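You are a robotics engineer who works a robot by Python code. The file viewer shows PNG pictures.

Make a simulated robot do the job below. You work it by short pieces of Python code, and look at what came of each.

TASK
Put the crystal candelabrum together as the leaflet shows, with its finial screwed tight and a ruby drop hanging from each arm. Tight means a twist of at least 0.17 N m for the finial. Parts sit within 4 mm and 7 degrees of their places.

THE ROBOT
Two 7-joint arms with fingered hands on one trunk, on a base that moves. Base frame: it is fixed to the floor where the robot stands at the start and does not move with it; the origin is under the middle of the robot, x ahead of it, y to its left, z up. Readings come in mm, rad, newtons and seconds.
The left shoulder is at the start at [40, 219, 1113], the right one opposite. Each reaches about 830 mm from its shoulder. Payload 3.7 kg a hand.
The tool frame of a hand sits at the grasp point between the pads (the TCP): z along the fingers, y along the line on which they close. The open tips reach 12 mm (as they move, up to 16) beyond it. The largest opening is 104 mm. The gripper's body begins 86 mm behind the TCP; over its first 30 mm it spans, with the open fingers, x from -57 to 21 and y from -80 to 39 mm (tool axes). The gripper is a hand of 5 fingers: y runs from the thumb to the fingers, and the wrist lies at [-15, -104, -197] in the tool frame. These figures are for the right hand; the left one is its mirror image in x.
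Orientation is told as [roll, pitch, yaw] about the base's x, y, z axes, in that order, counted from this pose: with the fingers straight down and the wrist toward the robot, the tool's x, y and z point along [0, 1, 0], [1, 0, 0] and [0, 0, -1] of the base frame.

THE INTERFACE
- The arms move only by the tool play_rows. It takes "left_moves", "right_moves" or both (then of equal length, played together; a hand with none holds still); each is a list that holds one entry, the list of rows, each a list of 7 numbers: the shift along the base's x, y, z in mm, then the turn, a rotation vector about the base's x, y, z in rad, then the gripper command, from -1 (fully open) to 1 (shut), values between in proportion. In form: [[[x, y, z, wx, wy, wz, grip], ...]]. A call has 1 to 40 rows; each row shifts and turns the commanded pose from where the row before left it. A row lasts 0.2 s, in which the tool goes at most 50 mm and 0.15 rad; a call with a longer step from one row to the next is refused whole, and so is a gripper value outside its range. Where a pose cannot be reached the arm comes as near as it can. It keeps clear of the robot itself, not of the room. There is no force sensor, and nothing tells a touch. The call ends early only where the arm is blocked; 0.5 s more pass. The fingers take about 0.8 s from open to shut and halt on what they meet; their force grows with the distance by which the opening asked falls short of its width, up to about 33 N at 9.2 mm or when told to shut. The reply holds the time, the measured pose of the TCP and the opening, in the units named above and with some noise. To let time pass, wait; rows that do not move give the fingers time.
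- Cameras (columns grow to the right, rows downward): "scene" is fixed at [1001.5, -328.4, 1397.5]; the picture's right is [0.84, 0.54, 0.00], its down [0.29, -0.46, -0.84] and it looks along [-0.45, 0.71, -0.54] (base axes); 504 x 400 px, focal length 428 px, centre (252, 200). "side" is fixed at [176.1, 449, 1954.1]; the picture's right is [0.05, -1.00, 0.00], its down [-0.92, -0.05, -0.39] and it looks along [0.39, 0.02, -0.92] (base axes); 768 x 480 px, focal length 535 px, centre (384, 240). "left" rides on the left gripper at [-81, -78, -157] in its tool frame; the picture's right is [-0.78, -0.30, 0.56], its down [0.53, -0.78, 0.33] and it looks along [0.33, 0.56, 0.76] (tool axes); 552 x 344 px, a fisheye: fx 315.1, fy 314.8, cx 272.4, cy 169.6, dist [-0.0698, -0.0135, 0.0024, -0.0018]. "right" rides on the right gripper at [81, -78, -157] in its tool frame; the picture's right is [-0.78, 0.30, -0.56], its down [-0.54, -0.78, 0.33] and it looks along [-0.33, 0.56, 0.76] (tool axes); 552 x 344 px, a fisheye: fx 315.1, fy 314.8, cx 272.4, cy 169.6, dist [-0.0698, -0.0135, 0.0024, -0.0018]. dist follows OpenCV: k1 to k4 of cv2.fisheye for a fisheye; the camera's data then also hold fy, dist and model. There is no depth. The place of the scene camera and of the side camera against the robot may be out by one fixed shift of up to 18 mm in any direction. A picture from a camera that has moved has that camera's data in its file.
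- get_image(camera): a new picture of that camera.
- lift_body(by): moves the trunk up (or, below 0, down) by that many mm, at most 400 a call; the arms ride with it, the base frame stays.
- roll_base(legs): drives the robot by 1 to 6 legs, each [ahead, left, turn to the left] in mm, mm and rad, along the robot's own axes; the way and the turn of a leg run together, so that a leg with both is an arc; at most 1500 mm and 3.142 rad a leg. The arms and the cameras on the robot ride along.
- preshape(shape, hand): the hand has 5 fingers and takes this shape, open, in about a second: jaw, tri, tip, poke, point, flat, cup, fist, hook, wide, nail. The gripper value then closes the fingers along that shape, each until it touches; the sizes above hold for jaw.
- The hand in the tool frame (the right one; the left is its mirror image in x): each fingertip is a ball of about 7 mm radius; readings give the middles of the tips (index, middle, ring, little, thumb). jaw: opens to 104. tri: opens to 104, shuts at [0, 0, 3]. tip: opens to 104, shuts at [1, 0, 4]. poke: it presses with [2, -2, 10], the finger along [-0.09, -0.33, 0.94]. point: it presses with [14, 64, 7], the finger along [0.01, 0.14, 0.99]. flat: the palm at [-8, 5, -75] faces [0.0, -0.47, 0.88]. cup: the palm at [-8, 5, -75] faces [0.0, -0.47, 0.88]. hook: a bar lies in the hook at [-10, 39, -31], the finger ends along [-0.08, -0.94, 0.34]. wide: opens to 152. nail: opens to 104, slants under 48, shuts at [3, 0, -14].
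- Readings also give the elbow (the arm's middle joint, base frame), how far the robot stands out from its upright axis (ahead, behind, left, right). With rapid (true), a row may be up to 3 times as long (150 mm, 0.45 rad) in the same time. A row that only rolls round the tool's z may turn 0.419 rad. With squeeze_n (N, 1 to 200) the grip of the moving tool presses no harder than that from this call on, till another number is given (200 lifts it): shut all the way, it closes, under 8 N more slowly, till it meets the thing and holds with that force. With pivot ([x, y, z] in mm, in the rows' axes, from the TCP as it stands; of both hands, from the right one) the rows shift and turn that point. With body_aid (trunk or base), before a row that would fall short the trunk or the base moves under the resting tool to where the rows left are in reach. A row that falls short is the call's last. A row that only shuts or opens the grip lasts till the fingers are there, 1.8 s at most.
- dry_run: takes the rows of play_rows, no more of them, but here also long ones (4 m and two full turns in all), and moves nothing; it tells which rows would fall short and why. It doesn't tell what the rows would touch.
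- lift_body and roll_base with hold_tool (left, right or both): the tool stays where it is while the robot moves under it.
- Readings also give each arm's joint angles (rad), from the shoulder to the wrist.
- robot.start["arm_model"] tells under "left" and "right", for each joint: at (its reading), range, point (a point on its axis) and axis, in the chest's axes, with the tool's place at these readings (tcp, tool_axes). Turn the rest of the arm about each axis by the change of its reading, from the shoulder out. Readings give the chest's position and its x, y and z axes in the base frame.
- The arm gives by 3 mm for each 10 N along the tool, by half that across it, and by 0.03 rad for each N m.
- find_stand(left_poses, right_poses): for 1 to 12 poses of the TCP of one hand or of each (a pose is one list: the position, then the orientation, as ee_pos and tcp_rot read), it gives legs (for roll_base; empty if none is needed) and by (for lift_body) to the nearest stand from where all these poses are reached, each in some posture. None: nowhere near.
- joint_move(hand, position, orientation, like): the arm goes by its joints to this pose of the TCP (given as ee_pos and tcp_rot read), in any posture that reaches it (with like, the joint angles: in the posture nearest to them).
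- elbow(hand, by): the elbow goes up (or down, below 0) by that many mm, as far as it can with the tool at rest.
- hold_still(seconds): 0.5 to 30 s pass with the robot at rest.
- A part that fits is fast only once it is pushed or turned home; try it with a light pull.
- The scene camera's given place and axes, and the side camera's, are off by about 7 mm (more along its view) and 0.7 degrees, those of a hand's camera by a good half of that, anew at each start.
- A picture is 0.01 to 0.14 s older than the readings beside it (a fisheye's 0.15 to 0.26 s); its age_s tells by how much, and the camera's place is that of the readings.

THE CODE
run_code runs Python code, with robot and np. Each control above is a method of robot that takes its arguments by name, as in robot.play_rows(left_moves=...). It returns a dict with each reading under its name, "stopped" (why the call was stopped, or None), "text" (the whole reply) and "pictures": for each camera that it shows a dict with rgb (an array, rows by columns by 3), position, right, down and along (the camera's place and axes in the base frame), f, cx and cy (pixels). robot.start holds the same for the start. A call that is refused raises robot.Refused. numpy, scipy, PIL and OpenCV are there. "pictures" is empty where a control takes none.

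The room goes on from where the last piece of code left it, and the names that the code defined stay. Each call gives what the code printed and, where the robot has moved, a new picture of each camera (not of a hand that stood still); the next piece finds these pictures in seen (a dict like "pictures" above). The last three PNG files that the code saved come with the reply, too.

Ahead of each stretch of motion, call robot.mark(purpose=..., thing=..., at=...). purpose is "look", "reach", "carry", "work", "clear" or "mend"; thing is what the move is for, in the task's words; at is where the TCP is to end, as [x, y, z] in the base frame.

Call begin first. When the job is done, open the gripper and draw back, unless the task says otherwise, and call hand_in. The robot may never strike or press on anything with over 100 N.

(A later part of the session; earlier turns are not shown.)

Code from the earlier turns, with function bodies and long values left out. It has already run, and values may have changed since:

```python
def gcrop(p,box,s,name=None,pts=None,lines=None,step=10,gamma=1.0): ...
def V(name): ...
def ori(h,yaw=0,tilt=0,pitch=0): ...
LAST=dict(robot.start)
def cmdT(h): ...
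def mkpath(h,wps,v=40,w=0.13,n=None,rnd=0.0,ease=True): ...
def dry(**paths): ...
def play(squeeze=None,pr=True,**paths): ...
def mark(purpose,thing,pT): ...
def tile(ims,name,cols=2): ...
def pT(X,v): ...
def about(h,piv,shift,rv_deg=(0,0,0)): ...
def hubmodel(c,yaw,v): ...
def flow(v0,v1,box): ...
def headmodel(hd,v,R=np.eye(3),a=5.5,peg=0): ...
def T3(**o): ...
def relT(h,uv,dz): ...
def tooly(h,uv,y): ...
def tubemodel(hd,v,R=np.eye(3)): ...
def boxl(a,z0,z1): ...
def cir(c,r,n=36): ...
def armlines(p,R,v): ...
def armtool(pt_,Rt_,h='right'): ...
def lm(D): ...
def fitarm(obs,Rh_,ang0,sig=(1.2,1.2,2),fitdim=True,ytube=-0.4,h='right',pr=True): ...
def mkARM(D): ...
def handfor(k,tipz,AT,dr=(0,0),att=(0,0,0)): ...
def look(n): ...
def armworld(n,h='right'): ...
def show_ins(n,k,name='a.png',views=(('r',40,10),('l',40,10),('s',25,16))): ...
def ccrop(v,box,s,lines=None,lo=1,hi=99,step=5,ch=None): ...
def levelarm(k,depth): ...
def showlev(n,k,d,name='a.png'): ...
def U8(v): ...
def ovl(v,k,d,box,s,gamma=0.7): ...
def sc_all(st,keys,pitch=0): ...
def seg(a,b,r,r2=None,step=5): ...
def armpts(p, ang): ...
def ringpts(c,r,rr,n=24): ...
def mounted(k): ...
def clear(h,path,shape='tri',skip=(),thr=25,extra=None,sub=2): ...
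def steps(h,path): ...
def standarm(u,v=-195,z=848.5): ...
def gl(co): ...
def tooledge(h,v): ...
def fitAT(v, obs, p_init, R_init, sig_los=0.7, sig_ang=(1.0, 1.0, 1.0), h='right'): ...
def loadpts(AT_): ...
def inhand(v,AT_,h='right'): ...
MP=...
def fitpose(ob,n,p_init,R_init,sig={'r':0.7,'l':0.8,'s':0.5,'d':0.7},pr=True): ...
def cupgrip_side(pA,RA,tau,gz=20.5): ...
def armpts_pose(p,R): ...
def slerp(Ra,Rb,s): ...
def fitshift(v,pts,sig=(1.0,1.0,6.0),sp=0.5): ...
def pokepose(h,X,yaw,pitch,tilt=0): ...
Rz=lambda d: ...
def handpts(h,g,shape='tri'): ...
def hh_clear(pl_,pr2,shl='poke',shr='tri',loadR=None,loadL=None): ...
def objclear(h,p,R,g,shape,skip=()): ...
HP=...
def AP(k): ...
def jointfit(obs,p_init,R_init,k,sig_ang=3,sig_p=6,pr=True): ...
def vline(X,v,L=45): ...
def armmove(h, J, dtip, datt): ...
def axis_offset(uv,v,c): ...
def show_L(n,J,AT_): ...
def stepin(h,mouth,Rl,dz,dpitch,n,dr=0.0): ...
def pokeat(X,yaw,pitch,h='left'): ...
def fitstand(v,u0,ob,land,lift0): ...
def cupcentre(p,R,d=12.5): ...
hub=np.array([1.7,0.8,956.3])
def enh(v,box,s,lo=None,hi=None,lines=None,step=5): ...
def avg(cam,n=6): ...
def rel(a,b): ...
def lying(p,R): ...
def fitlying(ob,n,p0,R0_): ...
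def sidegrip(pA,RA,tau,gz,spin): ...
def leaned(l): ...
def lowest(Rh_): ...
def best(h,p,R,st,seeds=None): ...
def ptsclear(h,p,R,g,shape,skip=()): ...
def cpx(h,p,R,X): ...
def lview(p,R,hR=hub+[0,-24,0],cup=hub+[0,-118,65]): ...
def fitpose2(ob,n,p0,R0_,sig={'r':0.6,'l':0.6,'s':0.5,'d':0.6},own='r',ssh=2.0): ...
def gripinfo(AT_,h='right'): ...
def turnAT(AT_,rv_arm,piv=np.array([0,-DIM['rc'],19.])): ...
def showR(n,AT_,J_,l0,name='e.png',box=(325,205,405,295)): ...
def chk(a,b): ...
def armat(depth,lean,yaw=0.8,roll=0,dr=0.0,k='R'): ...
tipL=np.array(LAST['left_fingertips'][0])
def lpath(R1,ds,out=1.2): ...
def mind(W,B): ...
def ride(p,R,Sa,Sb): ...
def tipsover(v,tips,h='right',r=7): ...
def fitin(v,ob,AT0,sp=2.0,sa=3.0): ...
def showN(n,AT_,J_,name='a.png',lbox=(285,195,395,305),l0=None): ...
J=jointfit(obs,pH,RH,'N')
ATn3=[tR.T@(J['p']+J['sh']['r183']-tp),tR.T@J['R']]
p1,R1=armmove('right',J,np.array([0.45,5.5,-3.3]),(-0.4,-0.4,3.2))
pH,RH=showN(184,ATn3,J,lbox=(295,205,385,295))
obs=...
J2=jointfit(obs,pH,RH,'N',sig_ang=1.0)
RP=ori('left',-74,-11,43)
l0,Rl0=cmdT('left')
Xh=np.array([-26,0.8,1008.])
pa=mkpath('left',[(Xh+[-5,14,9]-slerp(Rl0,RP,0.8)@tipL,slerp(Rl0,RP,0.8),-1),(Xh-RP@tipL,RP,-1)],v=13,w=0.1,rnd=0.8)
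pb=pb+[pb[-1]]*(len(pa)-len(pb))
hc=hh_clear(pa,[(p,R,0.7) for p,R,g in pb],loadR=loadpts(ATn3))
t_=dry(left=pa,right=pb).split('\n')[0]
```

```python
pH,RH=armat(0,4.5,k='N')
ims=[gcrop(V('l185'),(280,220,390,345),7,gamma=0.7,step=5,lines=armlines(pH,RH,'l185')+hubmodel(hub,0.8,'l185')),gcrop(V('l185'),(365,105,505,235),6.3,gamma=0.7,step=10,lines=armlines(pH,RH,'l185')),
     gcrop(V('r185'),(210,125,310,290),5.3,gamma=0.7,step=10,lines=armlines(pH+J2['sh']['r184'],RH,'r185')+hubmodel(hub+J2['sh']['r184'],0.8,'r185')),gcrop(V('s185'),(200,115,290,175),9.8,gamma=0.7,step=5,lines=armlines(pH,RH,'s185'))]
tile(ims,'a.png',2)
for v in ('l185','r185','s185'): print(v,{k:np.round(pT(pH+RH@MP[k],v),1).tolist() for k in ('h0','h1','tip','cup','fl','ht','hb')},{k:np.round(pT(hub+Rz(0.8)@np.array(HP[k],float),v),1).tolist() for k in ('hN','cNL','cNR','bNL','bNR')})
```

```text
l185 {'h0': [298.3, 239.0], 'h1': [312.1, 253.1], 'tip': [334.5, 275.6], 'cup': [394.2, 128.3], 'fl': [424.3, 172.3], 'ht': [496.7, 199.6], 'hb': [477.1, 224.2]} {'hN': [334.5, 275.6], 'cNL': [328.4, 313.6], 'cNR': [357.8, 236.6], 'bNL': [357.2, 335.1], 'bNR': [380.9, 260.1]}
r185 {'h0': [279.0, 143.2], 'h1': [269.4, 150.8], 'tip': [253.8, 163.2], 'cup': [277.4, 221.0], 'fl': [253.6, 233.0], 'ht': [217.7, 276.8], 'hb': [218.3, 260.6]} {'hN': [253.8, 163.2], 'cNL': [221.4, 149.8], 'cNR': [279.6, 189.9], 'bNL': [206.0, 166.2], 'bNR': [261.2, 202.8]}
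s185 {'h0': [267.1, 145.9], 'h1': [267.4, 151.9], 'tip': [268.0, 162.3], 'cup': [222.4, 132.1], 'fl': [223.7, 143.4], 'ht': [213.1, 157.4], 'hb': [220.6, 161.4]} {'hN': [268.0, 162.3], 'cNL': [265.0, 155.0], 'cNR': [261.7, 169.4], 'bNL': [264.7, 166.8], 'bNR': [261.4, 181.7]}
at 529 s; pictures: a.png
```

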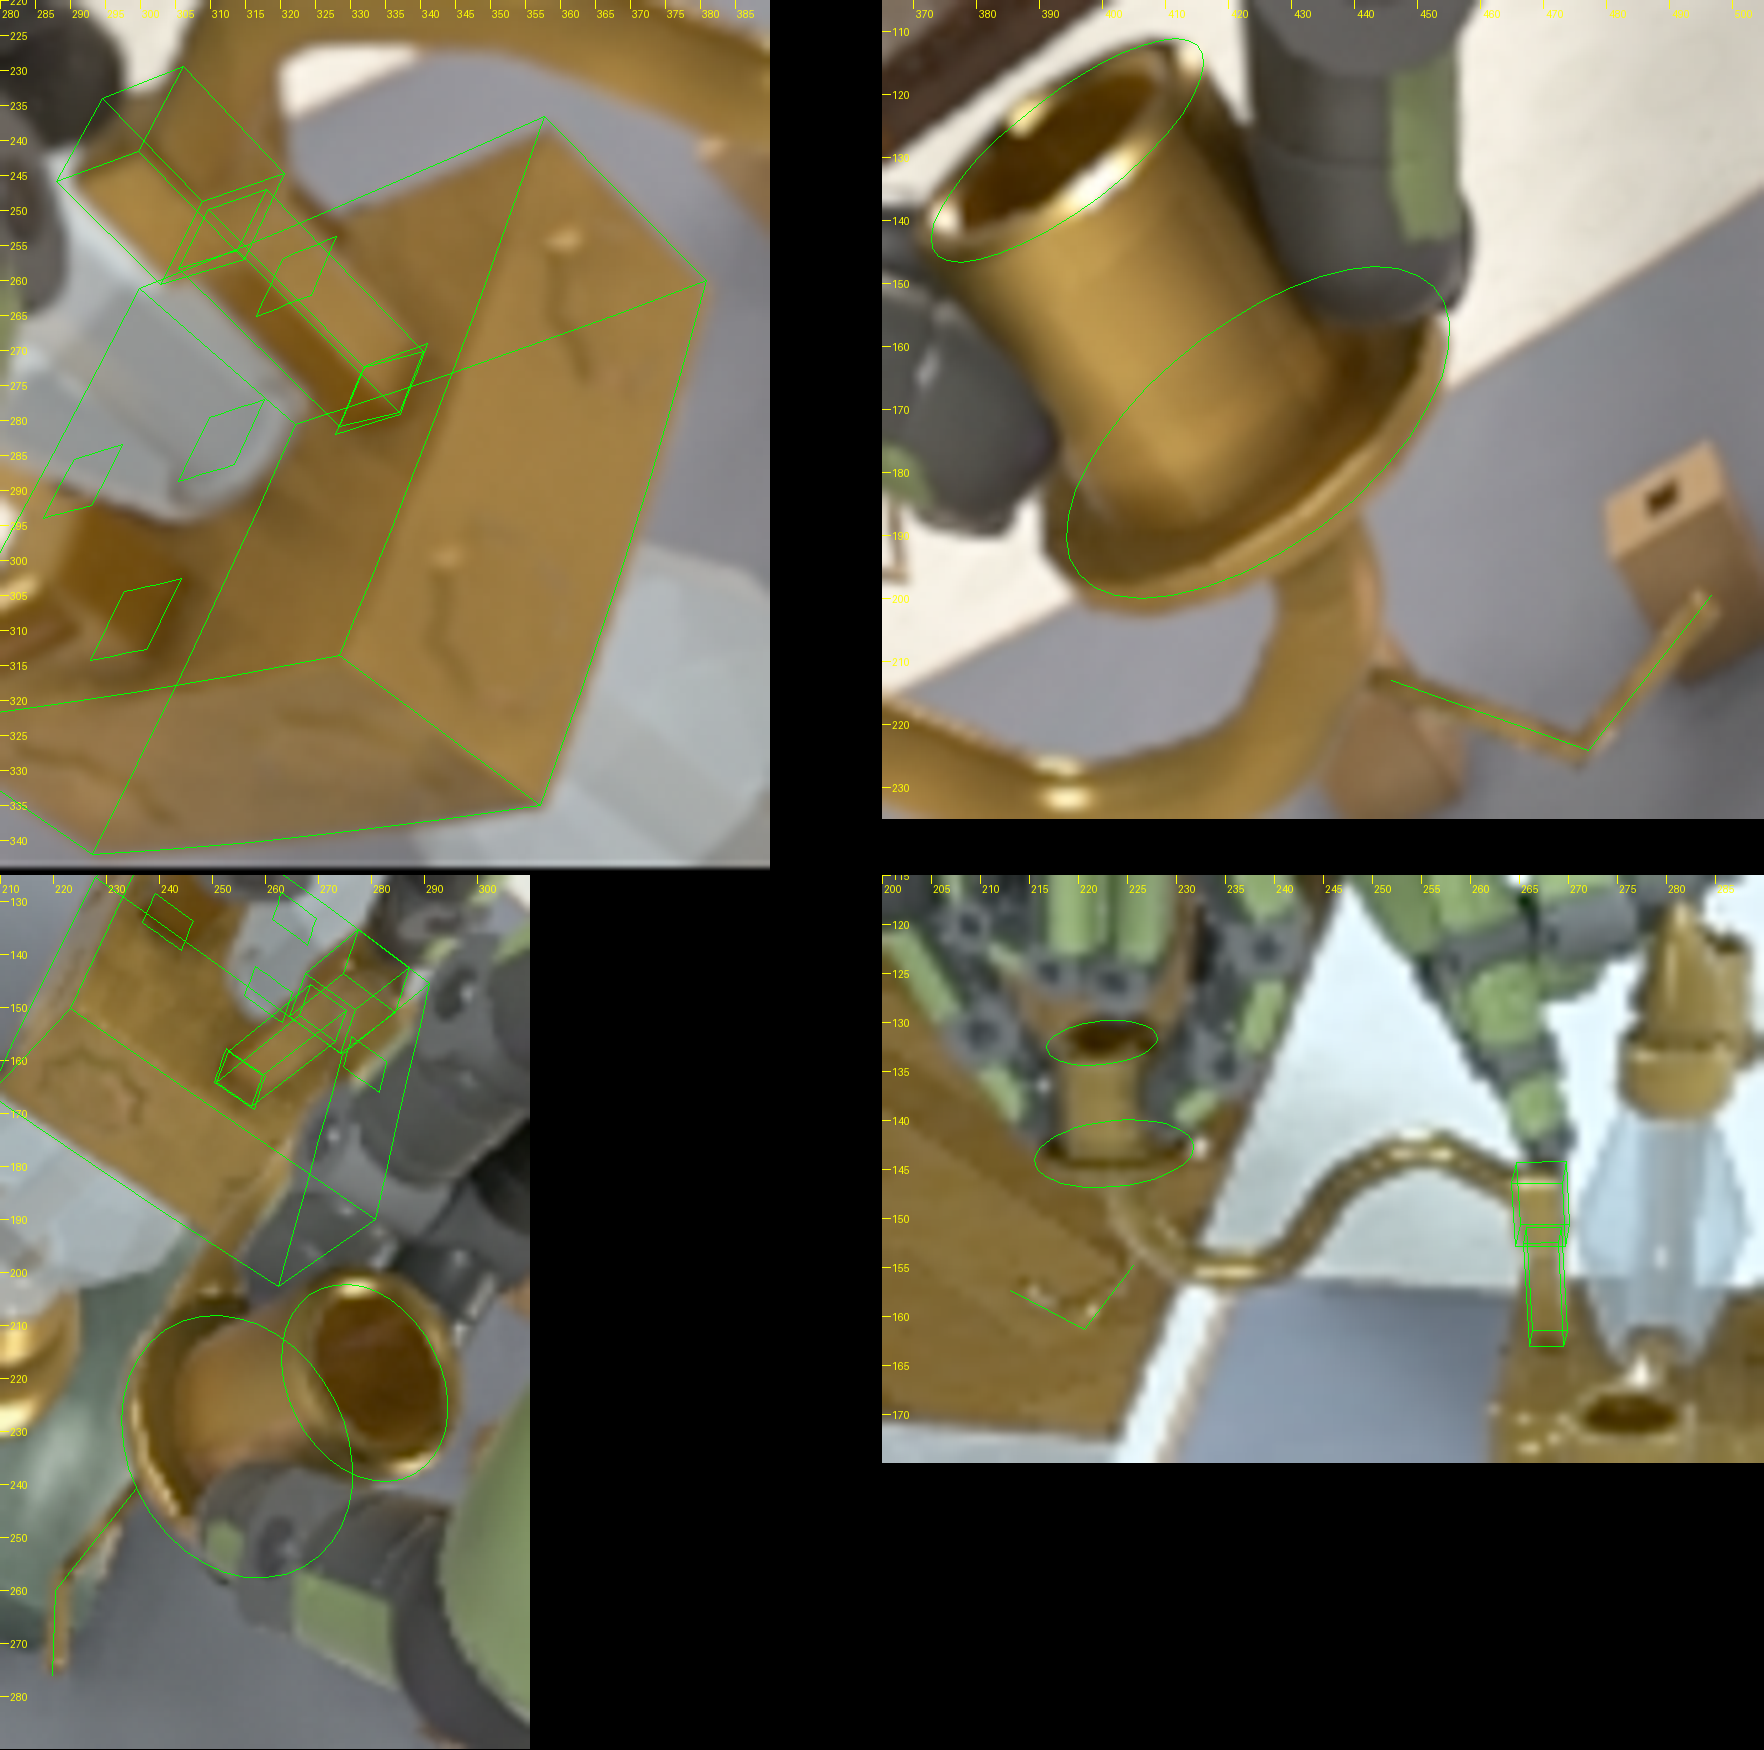

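```python
GP=MP['cup']-np.array([0,0,12.5])
def gpt(d,l): 
    p,R=armat(d,l,k='N'); return p+R@GP
p0_,Rn=cmdT('right'); l0,Rl0=cmdT('left'); piv=p0_+3.5*Rn[:,2]; g0=gpt(0.7,4.5); RlN=J2['Rl']
seq=[(0.7,4.5,0,1.5),(1.2,4.2,-0.1,3.2),(2.6,3.3,-0.4,5.3),(4.3,2.4,-0.8,7.3),(5.5,2.0,-1.0,8.5),(5.5,2.0,-1.0,8.5)]
pb=[about('right',piv,gpt(d,l)-g0,RlN@np.array([a,0,0]))[:2]+(1.0,) for d,l,a,s in seq]
pa=[(l0+np.array([1.0*max(0,s-3)/5.5,0.4*s/8.5,-s]),Rl0,-1) for d,l,a,s in seq]
print([np.round(p[0]-p0_,1) for p in pb])
mark('work','last arm: press it home',pa[-1][0])
play(left=pa,right=pb); look(186); print(LAST['right_fingertips'],LAST['left_fingertips'][0])
print('own cup',flow('r185','r186',(262,197,303,238)))
def showN2(n,d,l,name='a.png'):
    pH,RH=armat(d,l,k='N'); L,S='l%d'%n,'s%d'%n
    ims=[gcrop(V(L),(270,210,370,310),8.8,gamma=0.7,step=5),gcrop(V(L),(270,210,370,310),8.8,gamma=0.7,step=5,lines=armlines(pH,RH,L)+hubmodel(hub,0.8,L)),
         gcrop(V(L),(355,100,495,240),6.3,gamma=0.7,step=10,lines=armlines(pH,RH,L)),gcrop(V(S),(205,115,285,195),11,gamma=0.7,step=5,lines=armlines(pH,RH,S))]
    tile(ims,name,2)
showN2(186,5.5,2)
```

```text
[array([0., 0., 0.]), array([0.3, 0. , 0. ]), array([1.2, 0. , 0.1]), array([ 2.1,  0. , -0. ]), array([ 2.6,  0. , -0.6]), array([ 2.6,  0. , -0.6])]
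t=530.5 left T [ -24.67    4.25 1004.1 ] d [-0.12 -0.26  2.64] drot [-0.4  -0.16  0.22] w 0.0 q [ 1.16  0.74 -1.26  1.67  1.9  -0.26 -0.77] elb [-284.  432. 1058.] chest 1157.8
t=530.5 right T [-119.7     0.14 1010.7 ] d [-2.04 -0.17 -1.71] drot [-0.34 -0.13  0.13] w 17.5 q [ 1.48  0.37 -1.39  2.01  0.72 -1.63  1.38] elb [-298. -306. 1127.] chest 1157.8
[[8.3, 14.0, 3.6], [-7.9, 13.9, 2.3], [-25.3, -5.6, -65.7], [-37.2, -6.1, -71.1], [1.4, -16.2, 3.4]] [-2.2, 2.0, 4.3]
own cup (array([-0.05,  0.35], dtype=float32), 0.955)
at 530 s; pictures: scene, left, side, a.png
```

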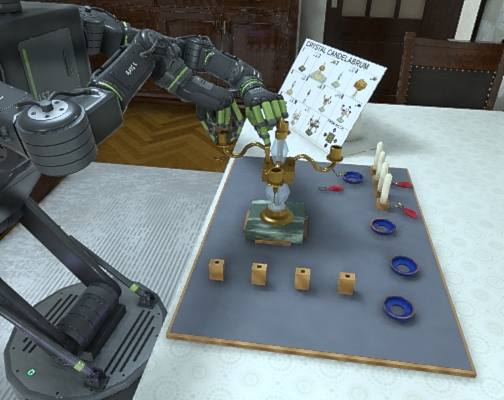

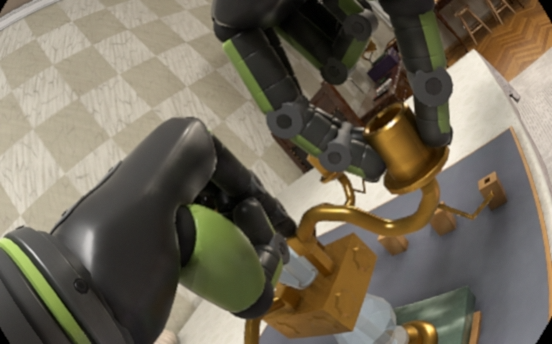

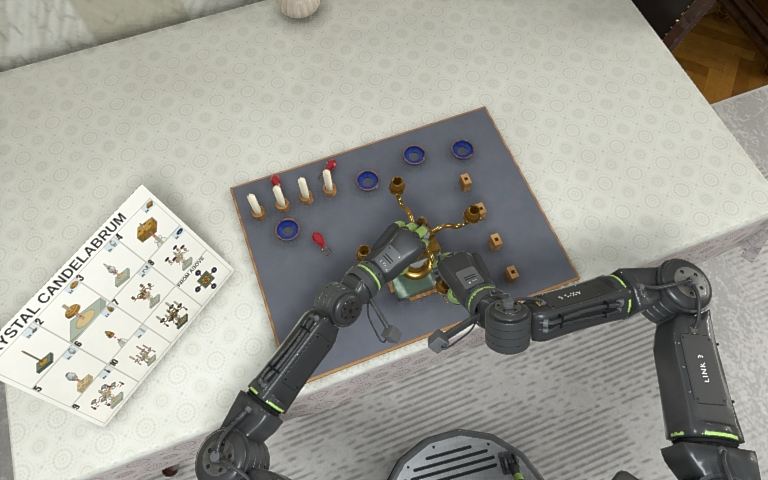

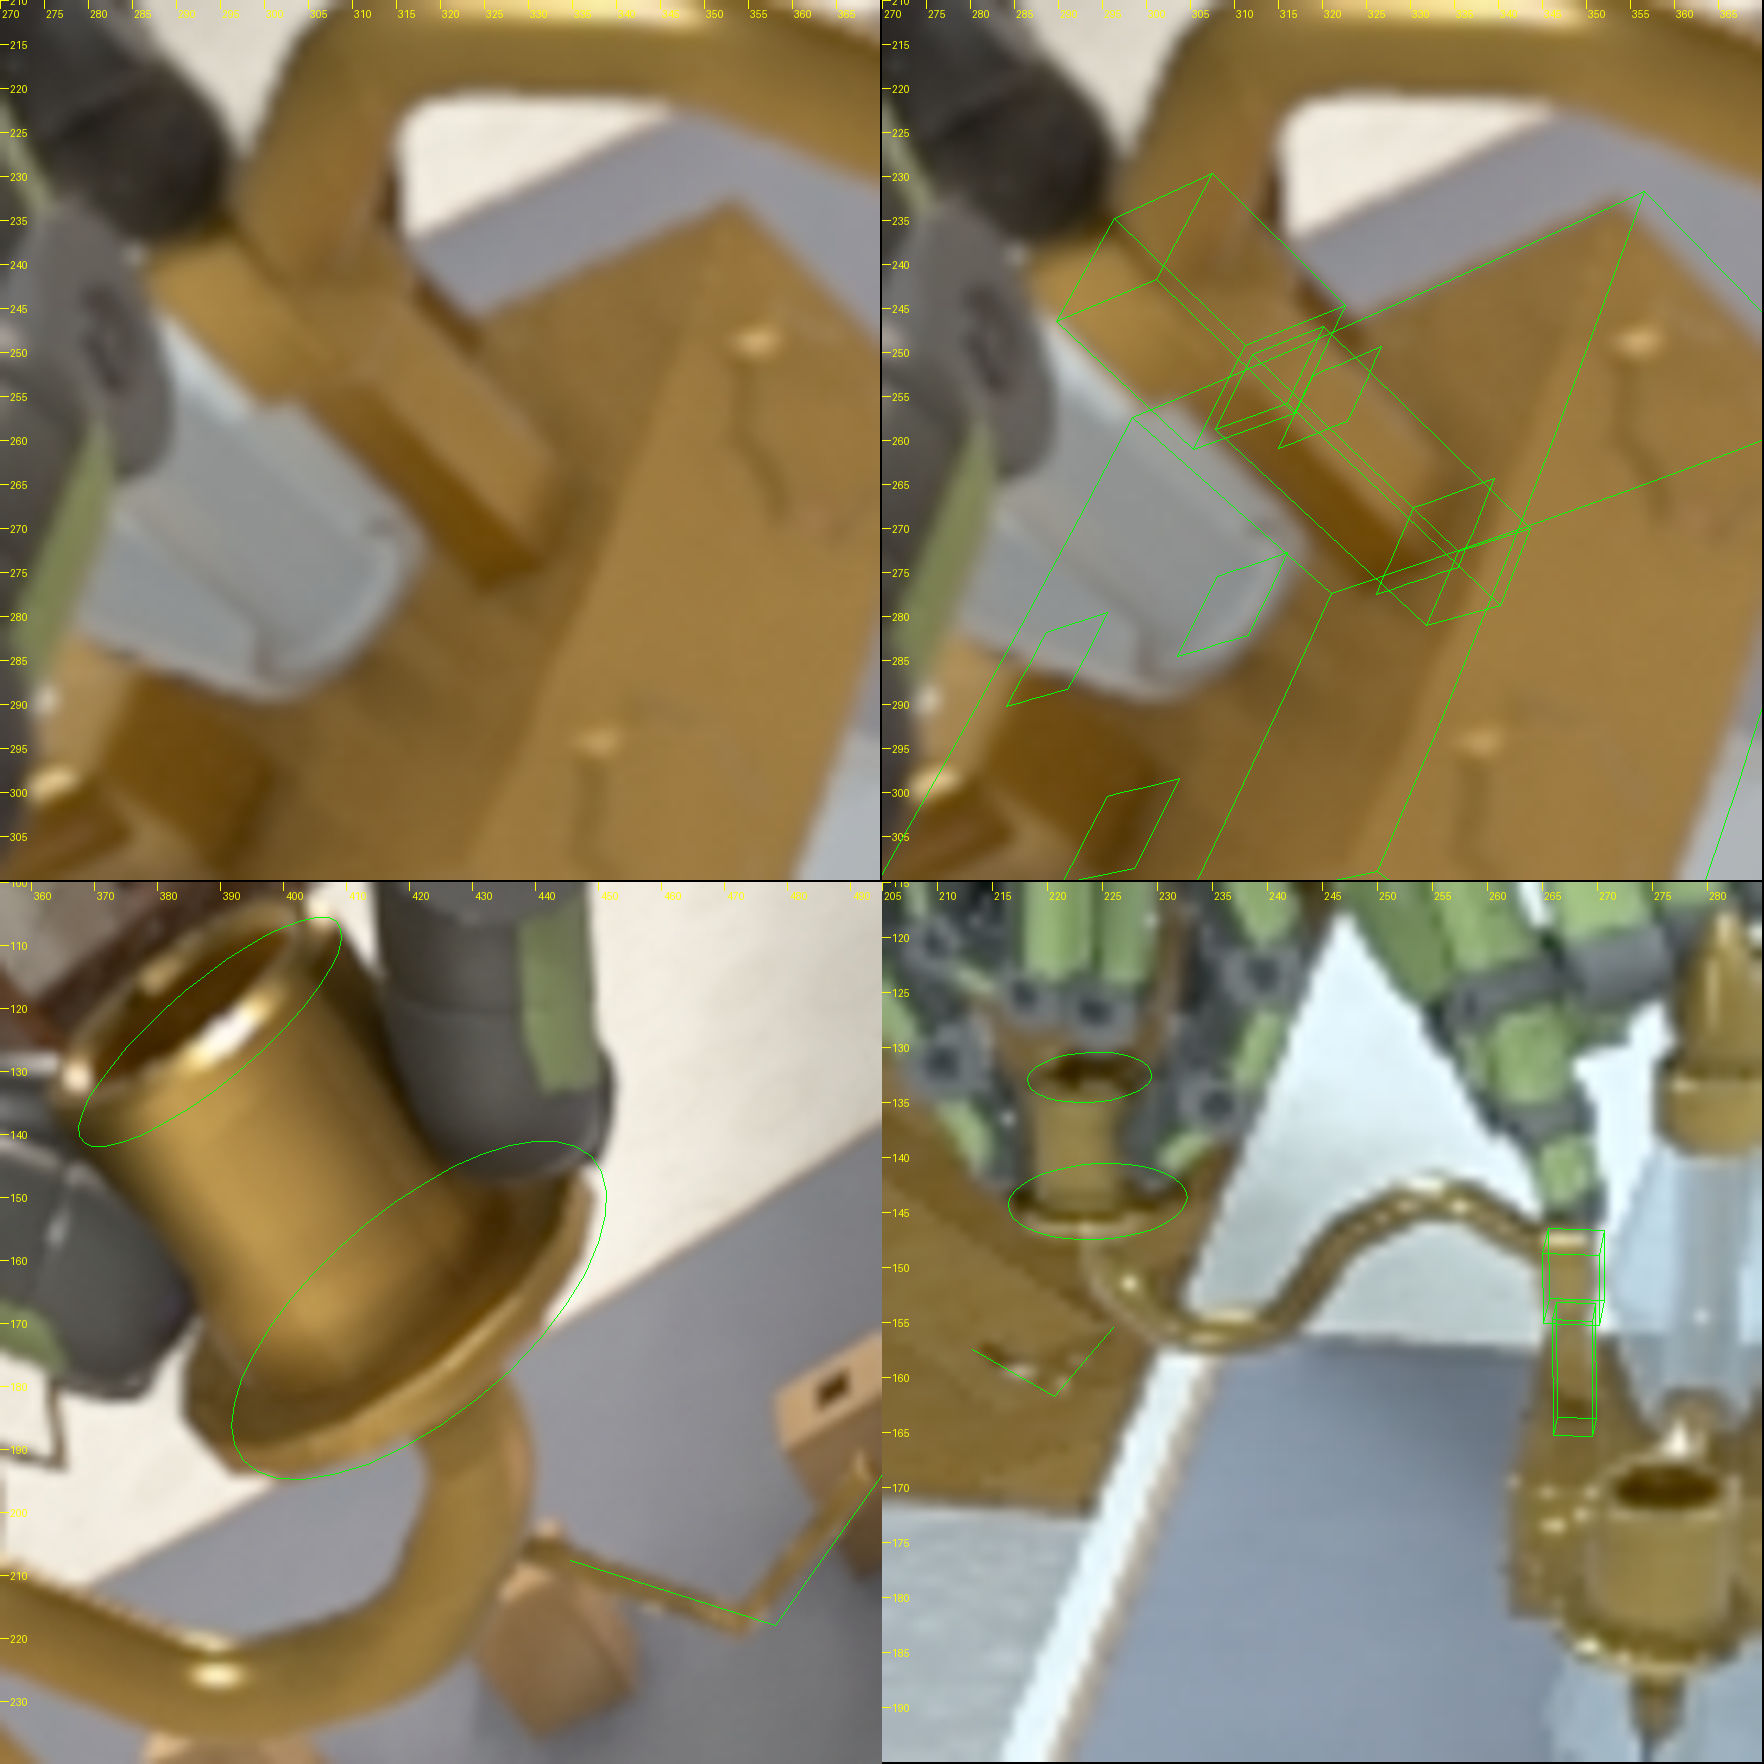

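```python
print('column check',flow('s184','s186',(325,140,348,165)),flow('s184','s186',(262,168,295,200)))
p0_,Rn=cmdT('right'); l0,Rl0=cmdT('left')
seq=[(1.2,0.4),(2.8,0.9),(4.2,1.2),(5,1.2),(5,1.2)]
pb=[(p0_+np.array([-0.6*u_,0,u_]),Rn,1.0) for s,u_ in seq]
pa=[(l0+np.array([0,0.1*s,-s]),Rl0,-1) for s,u_ in seq]
mark('work','last arm: press it home',pa[-1][0])
play(left=pa,right=pb); look(187); print(LAST['right_fingertips'],LAST['left_fingertips'][0])
print('own cup',flow('r186','r187',(262,197,303,238)))
showN2(187,5.5,2)
```

```text
column check (array([0.02, 0.12], dtype=float32), 0.989) (array([-0.26, -0.12], dtype=float32), 0.88)
t=531.6 left T [ -24.44    4.04 1002.7 ] d [ 0.11 -0.98  6.24] drot [-0.71 -0.33  0.02] w 0.0 q [ 1.15  0.74 -1.24  1.66  1.9  -0.26 -0.79] elb [-286.  433. 1060.] chest 1157.8
t=531.6 right T [-119.72    0.59 1010.8 ] d [-1.33  0.27 -2.81] drot [-0.35 -0.02  0.19] w 17.4 q [ 1.48  0.37 -1.38  2.01  0.72 -1.62  1.38] elb [-298. -306. 1127.] chest 1157.8
[[8.3, 14.0, 3.6], [-9.5, 14.4, 1.8], [-25.3, -5.6, -65.7], [-37.2, -6.1, -71.1], [-0.2, -15.6, 3.2]] [-2.3, 1.0, 3.2]
own cup (array([0.86, 0.68], dtype=float32), 0.958)
at 532 s; pictures: scene, side, a.png
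```

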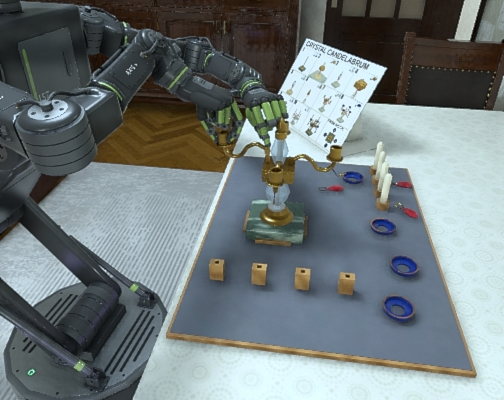

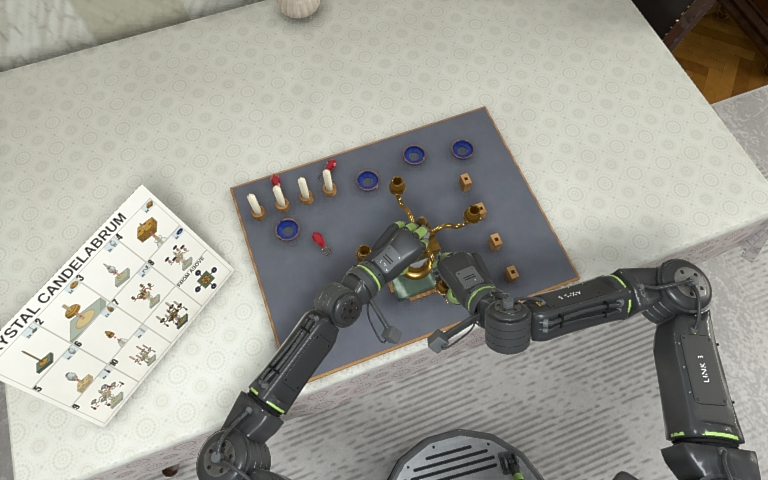

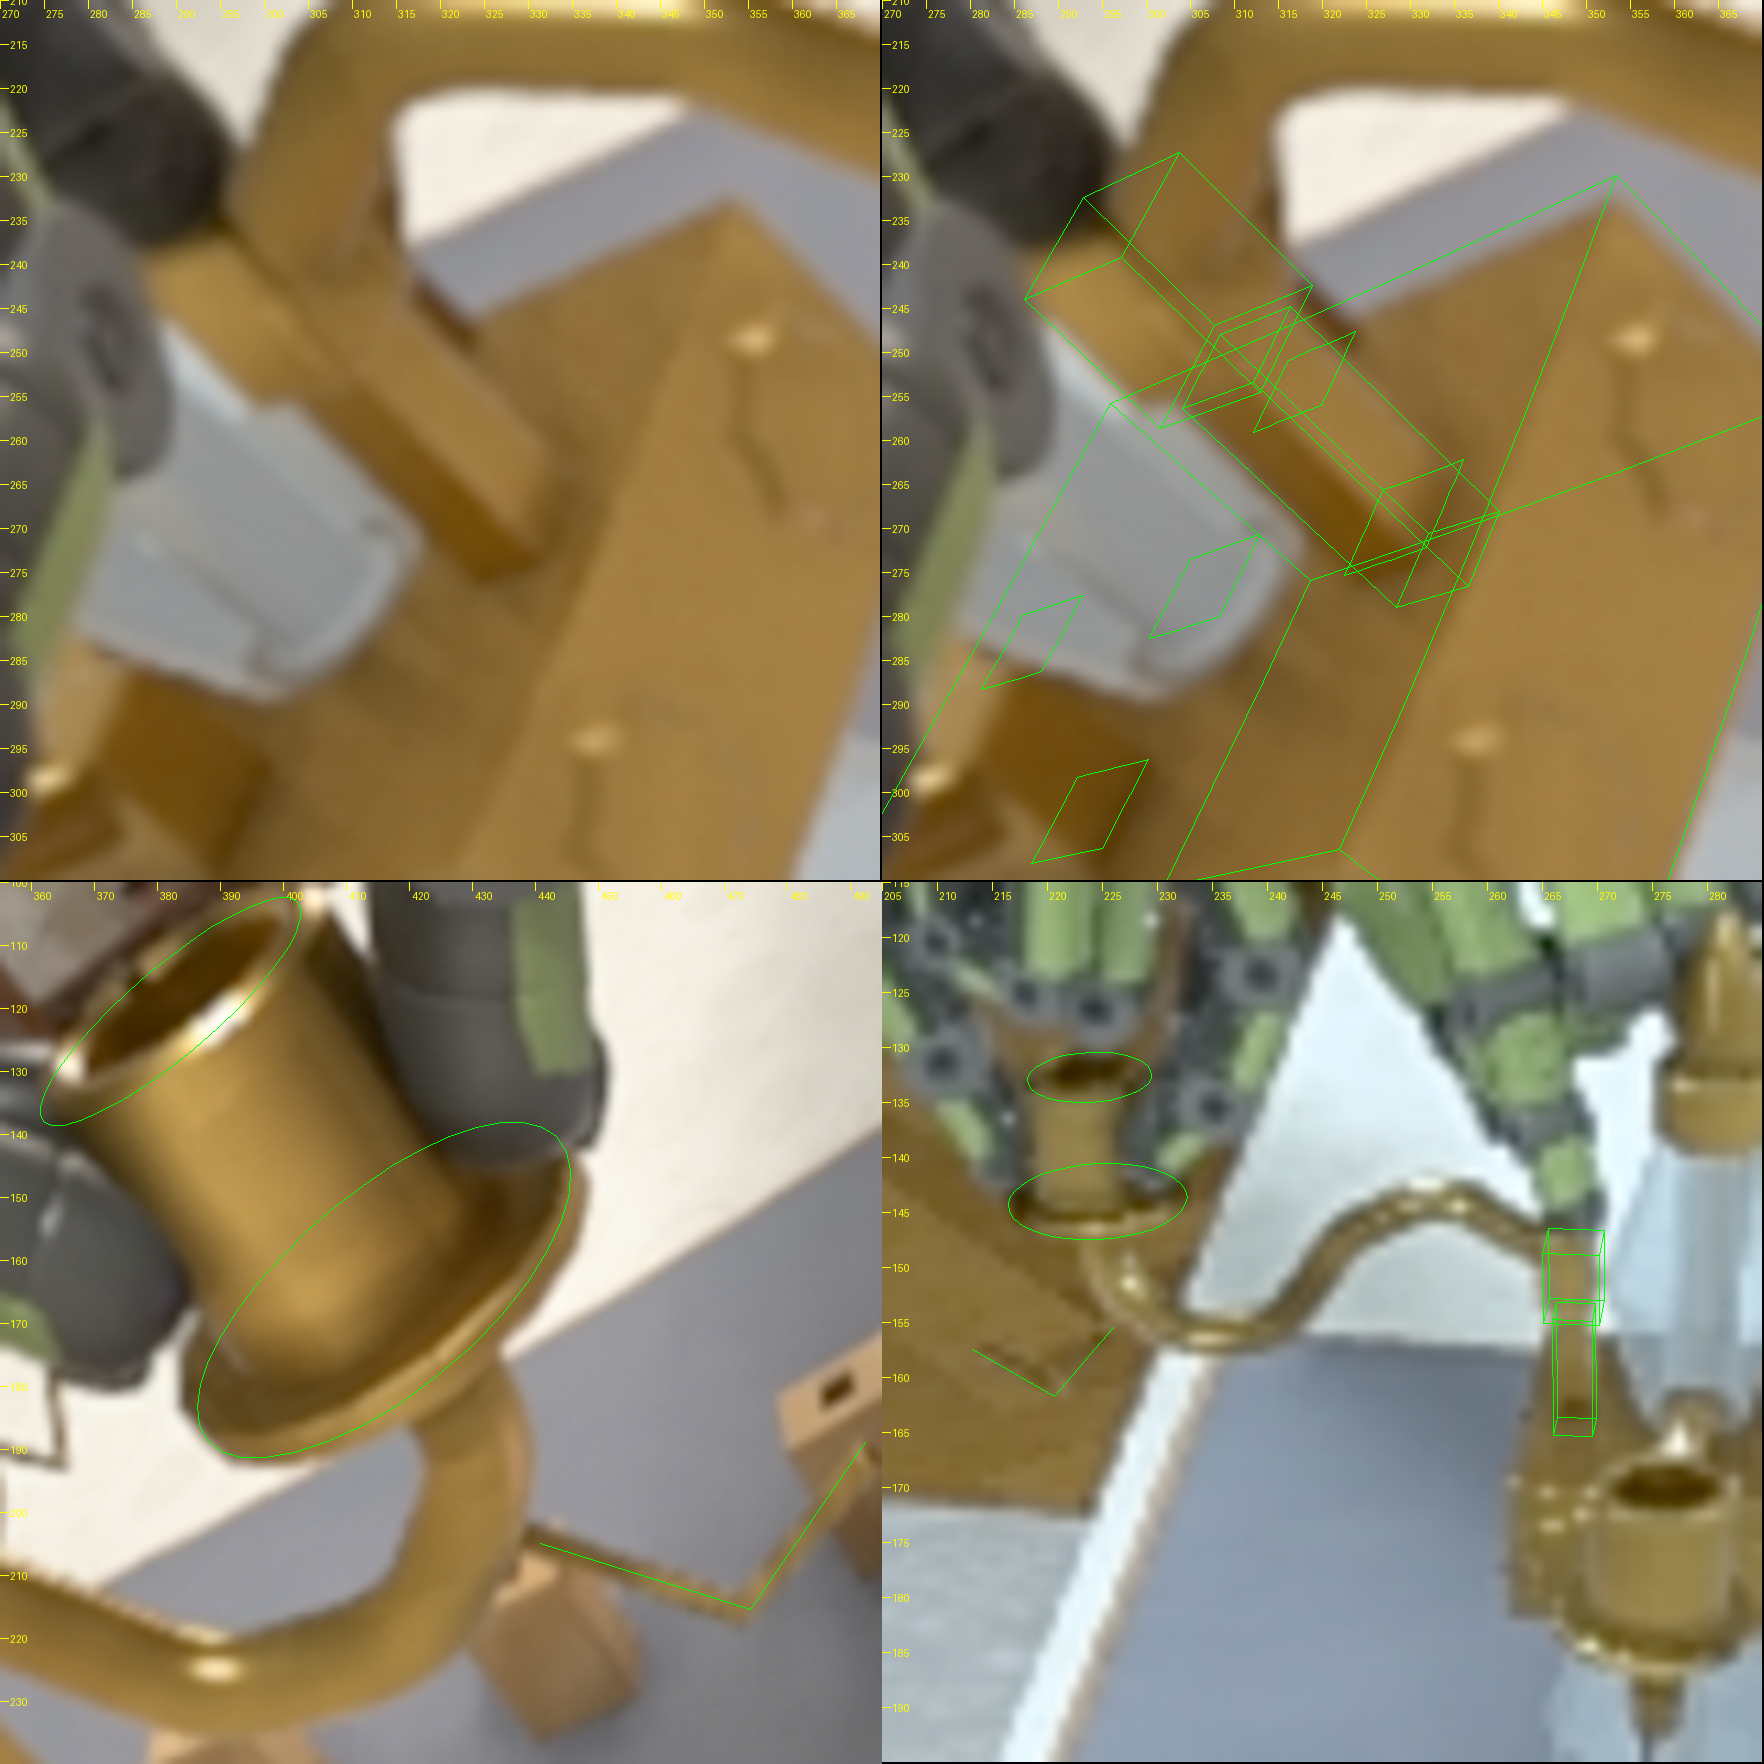

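```python
tile([enh('l187',(312,252,347,287),20),enh('l185',(316,256,351,291),20),enh('l183',(333,243,368,278),20),enh('r187',(240,148,275,183),20),enh('r185',(238,148,273,183),20),enh('r183',(230,148,265,183),20)],'a.png',3)
```

```text
at 532 s; pictures: none, as the robot has not moved
```

View /workdir/runs/start0/a.png

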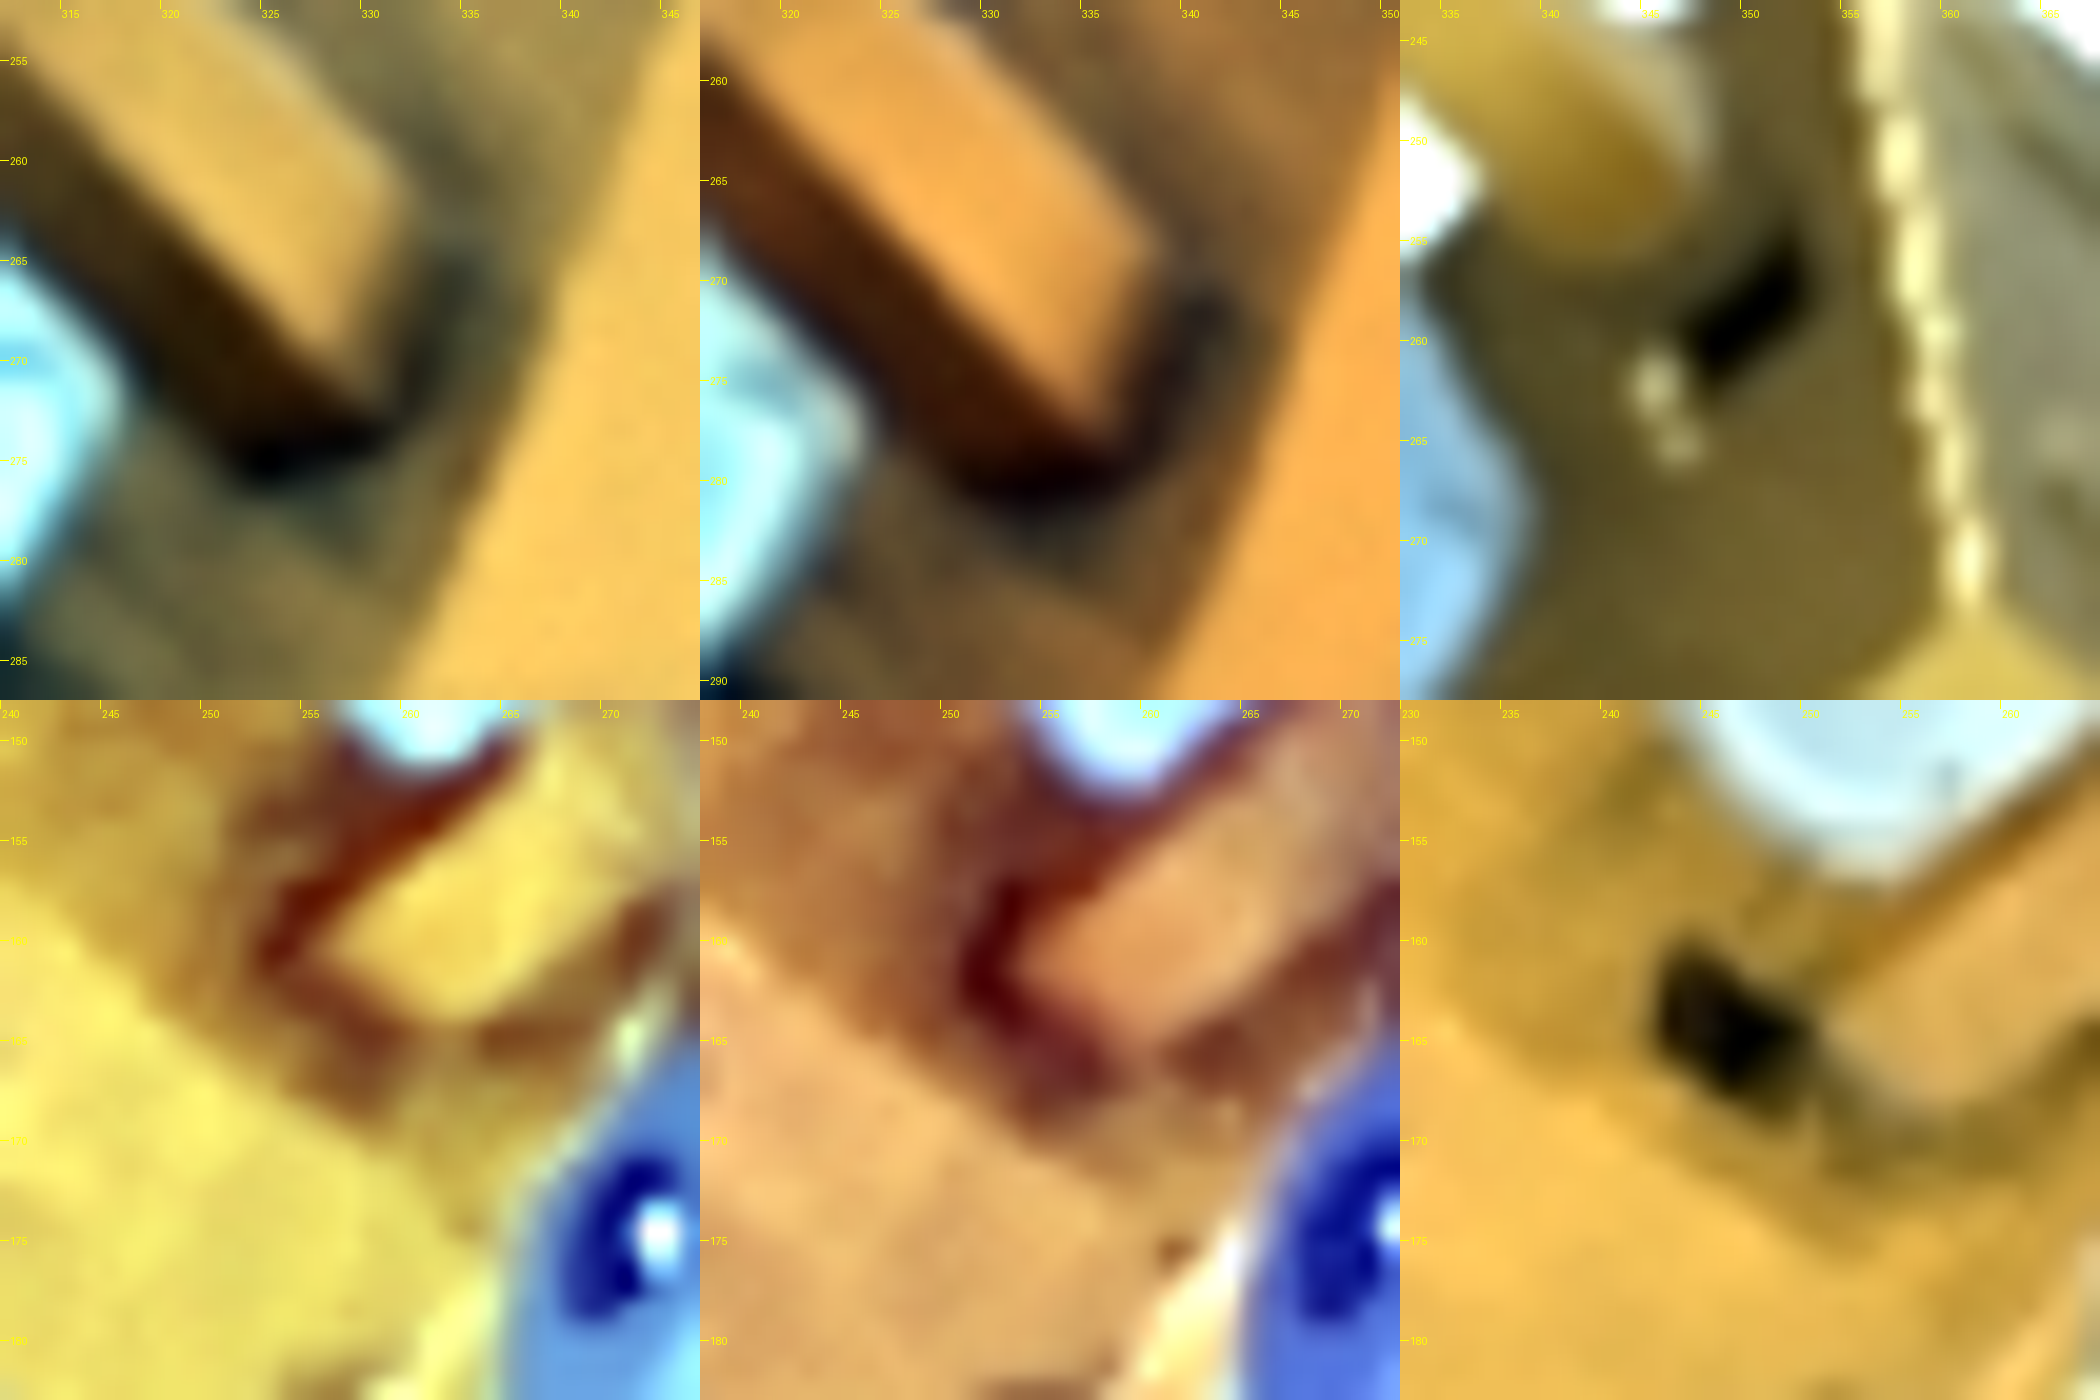

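```python
p0_,Rn=cmdT('right'); l0,Rl0=cmdT('left'); print(p0_,l0)
seq=[(1.5,0.15),(3,0.5),(3.5,0.85),(3.5,1),(3,1),(3,1)]
pb=[(p0_+np.array([-2.1,0.4,3.0])*u_,Rn,1.0) for s,u_ in seq]
pa=[(l0+np.array([0.2*u_,0.7*u_,s]),Rl0,-1) for s,u_ in seq]
mark('work','last arm: press it home',pa[-1][0])
play(left=pa,right=pb); look(188); print(LAST['right_fingertips'],LAST['left_fingertips'][0])
print('own cup',flow('r187','r188',(262,197,303,238)))
showN2(188,3,0.5)
```

```text
[-118.39    0.32 1013.61] [-24.54   5.02 996.46]
t=532.9 left T [ -23.96    7.01 1002.2 ] d [0.39 1.29 2.74] drot [-0.55 -0.07  0.05] w 0.0 q [ 1.15  0.74 -1.25  1.67  1.9  -0.26 -0.78] elb [-284.  433. 1058.] chest 1157.4
t=532.9 right T [-120.3    -0.91 1014.1 ] d [ 0.19 -1.62 -2.51] drot [-0.29  0.1  -0.03] w 17.4 q [ 1.49  0.37 -1.38  2.02  0.73 -1.64  1.38] elb [-297. -306. 1130.] chest 1157.4
[[8.3, 14.5, 3.1], [-9.4, 14.7, 2.3], [-25.3, -5.6, -65.7], [-37.2, -6.1, -71.1], [0.3, -15.6, 1.8]] [-1.4, 1.0, 3.0]
own cup (array([-0.06, -1.01], dtype=float32), 0.967)
at 533 s; pictures: scene, side, a.png
```

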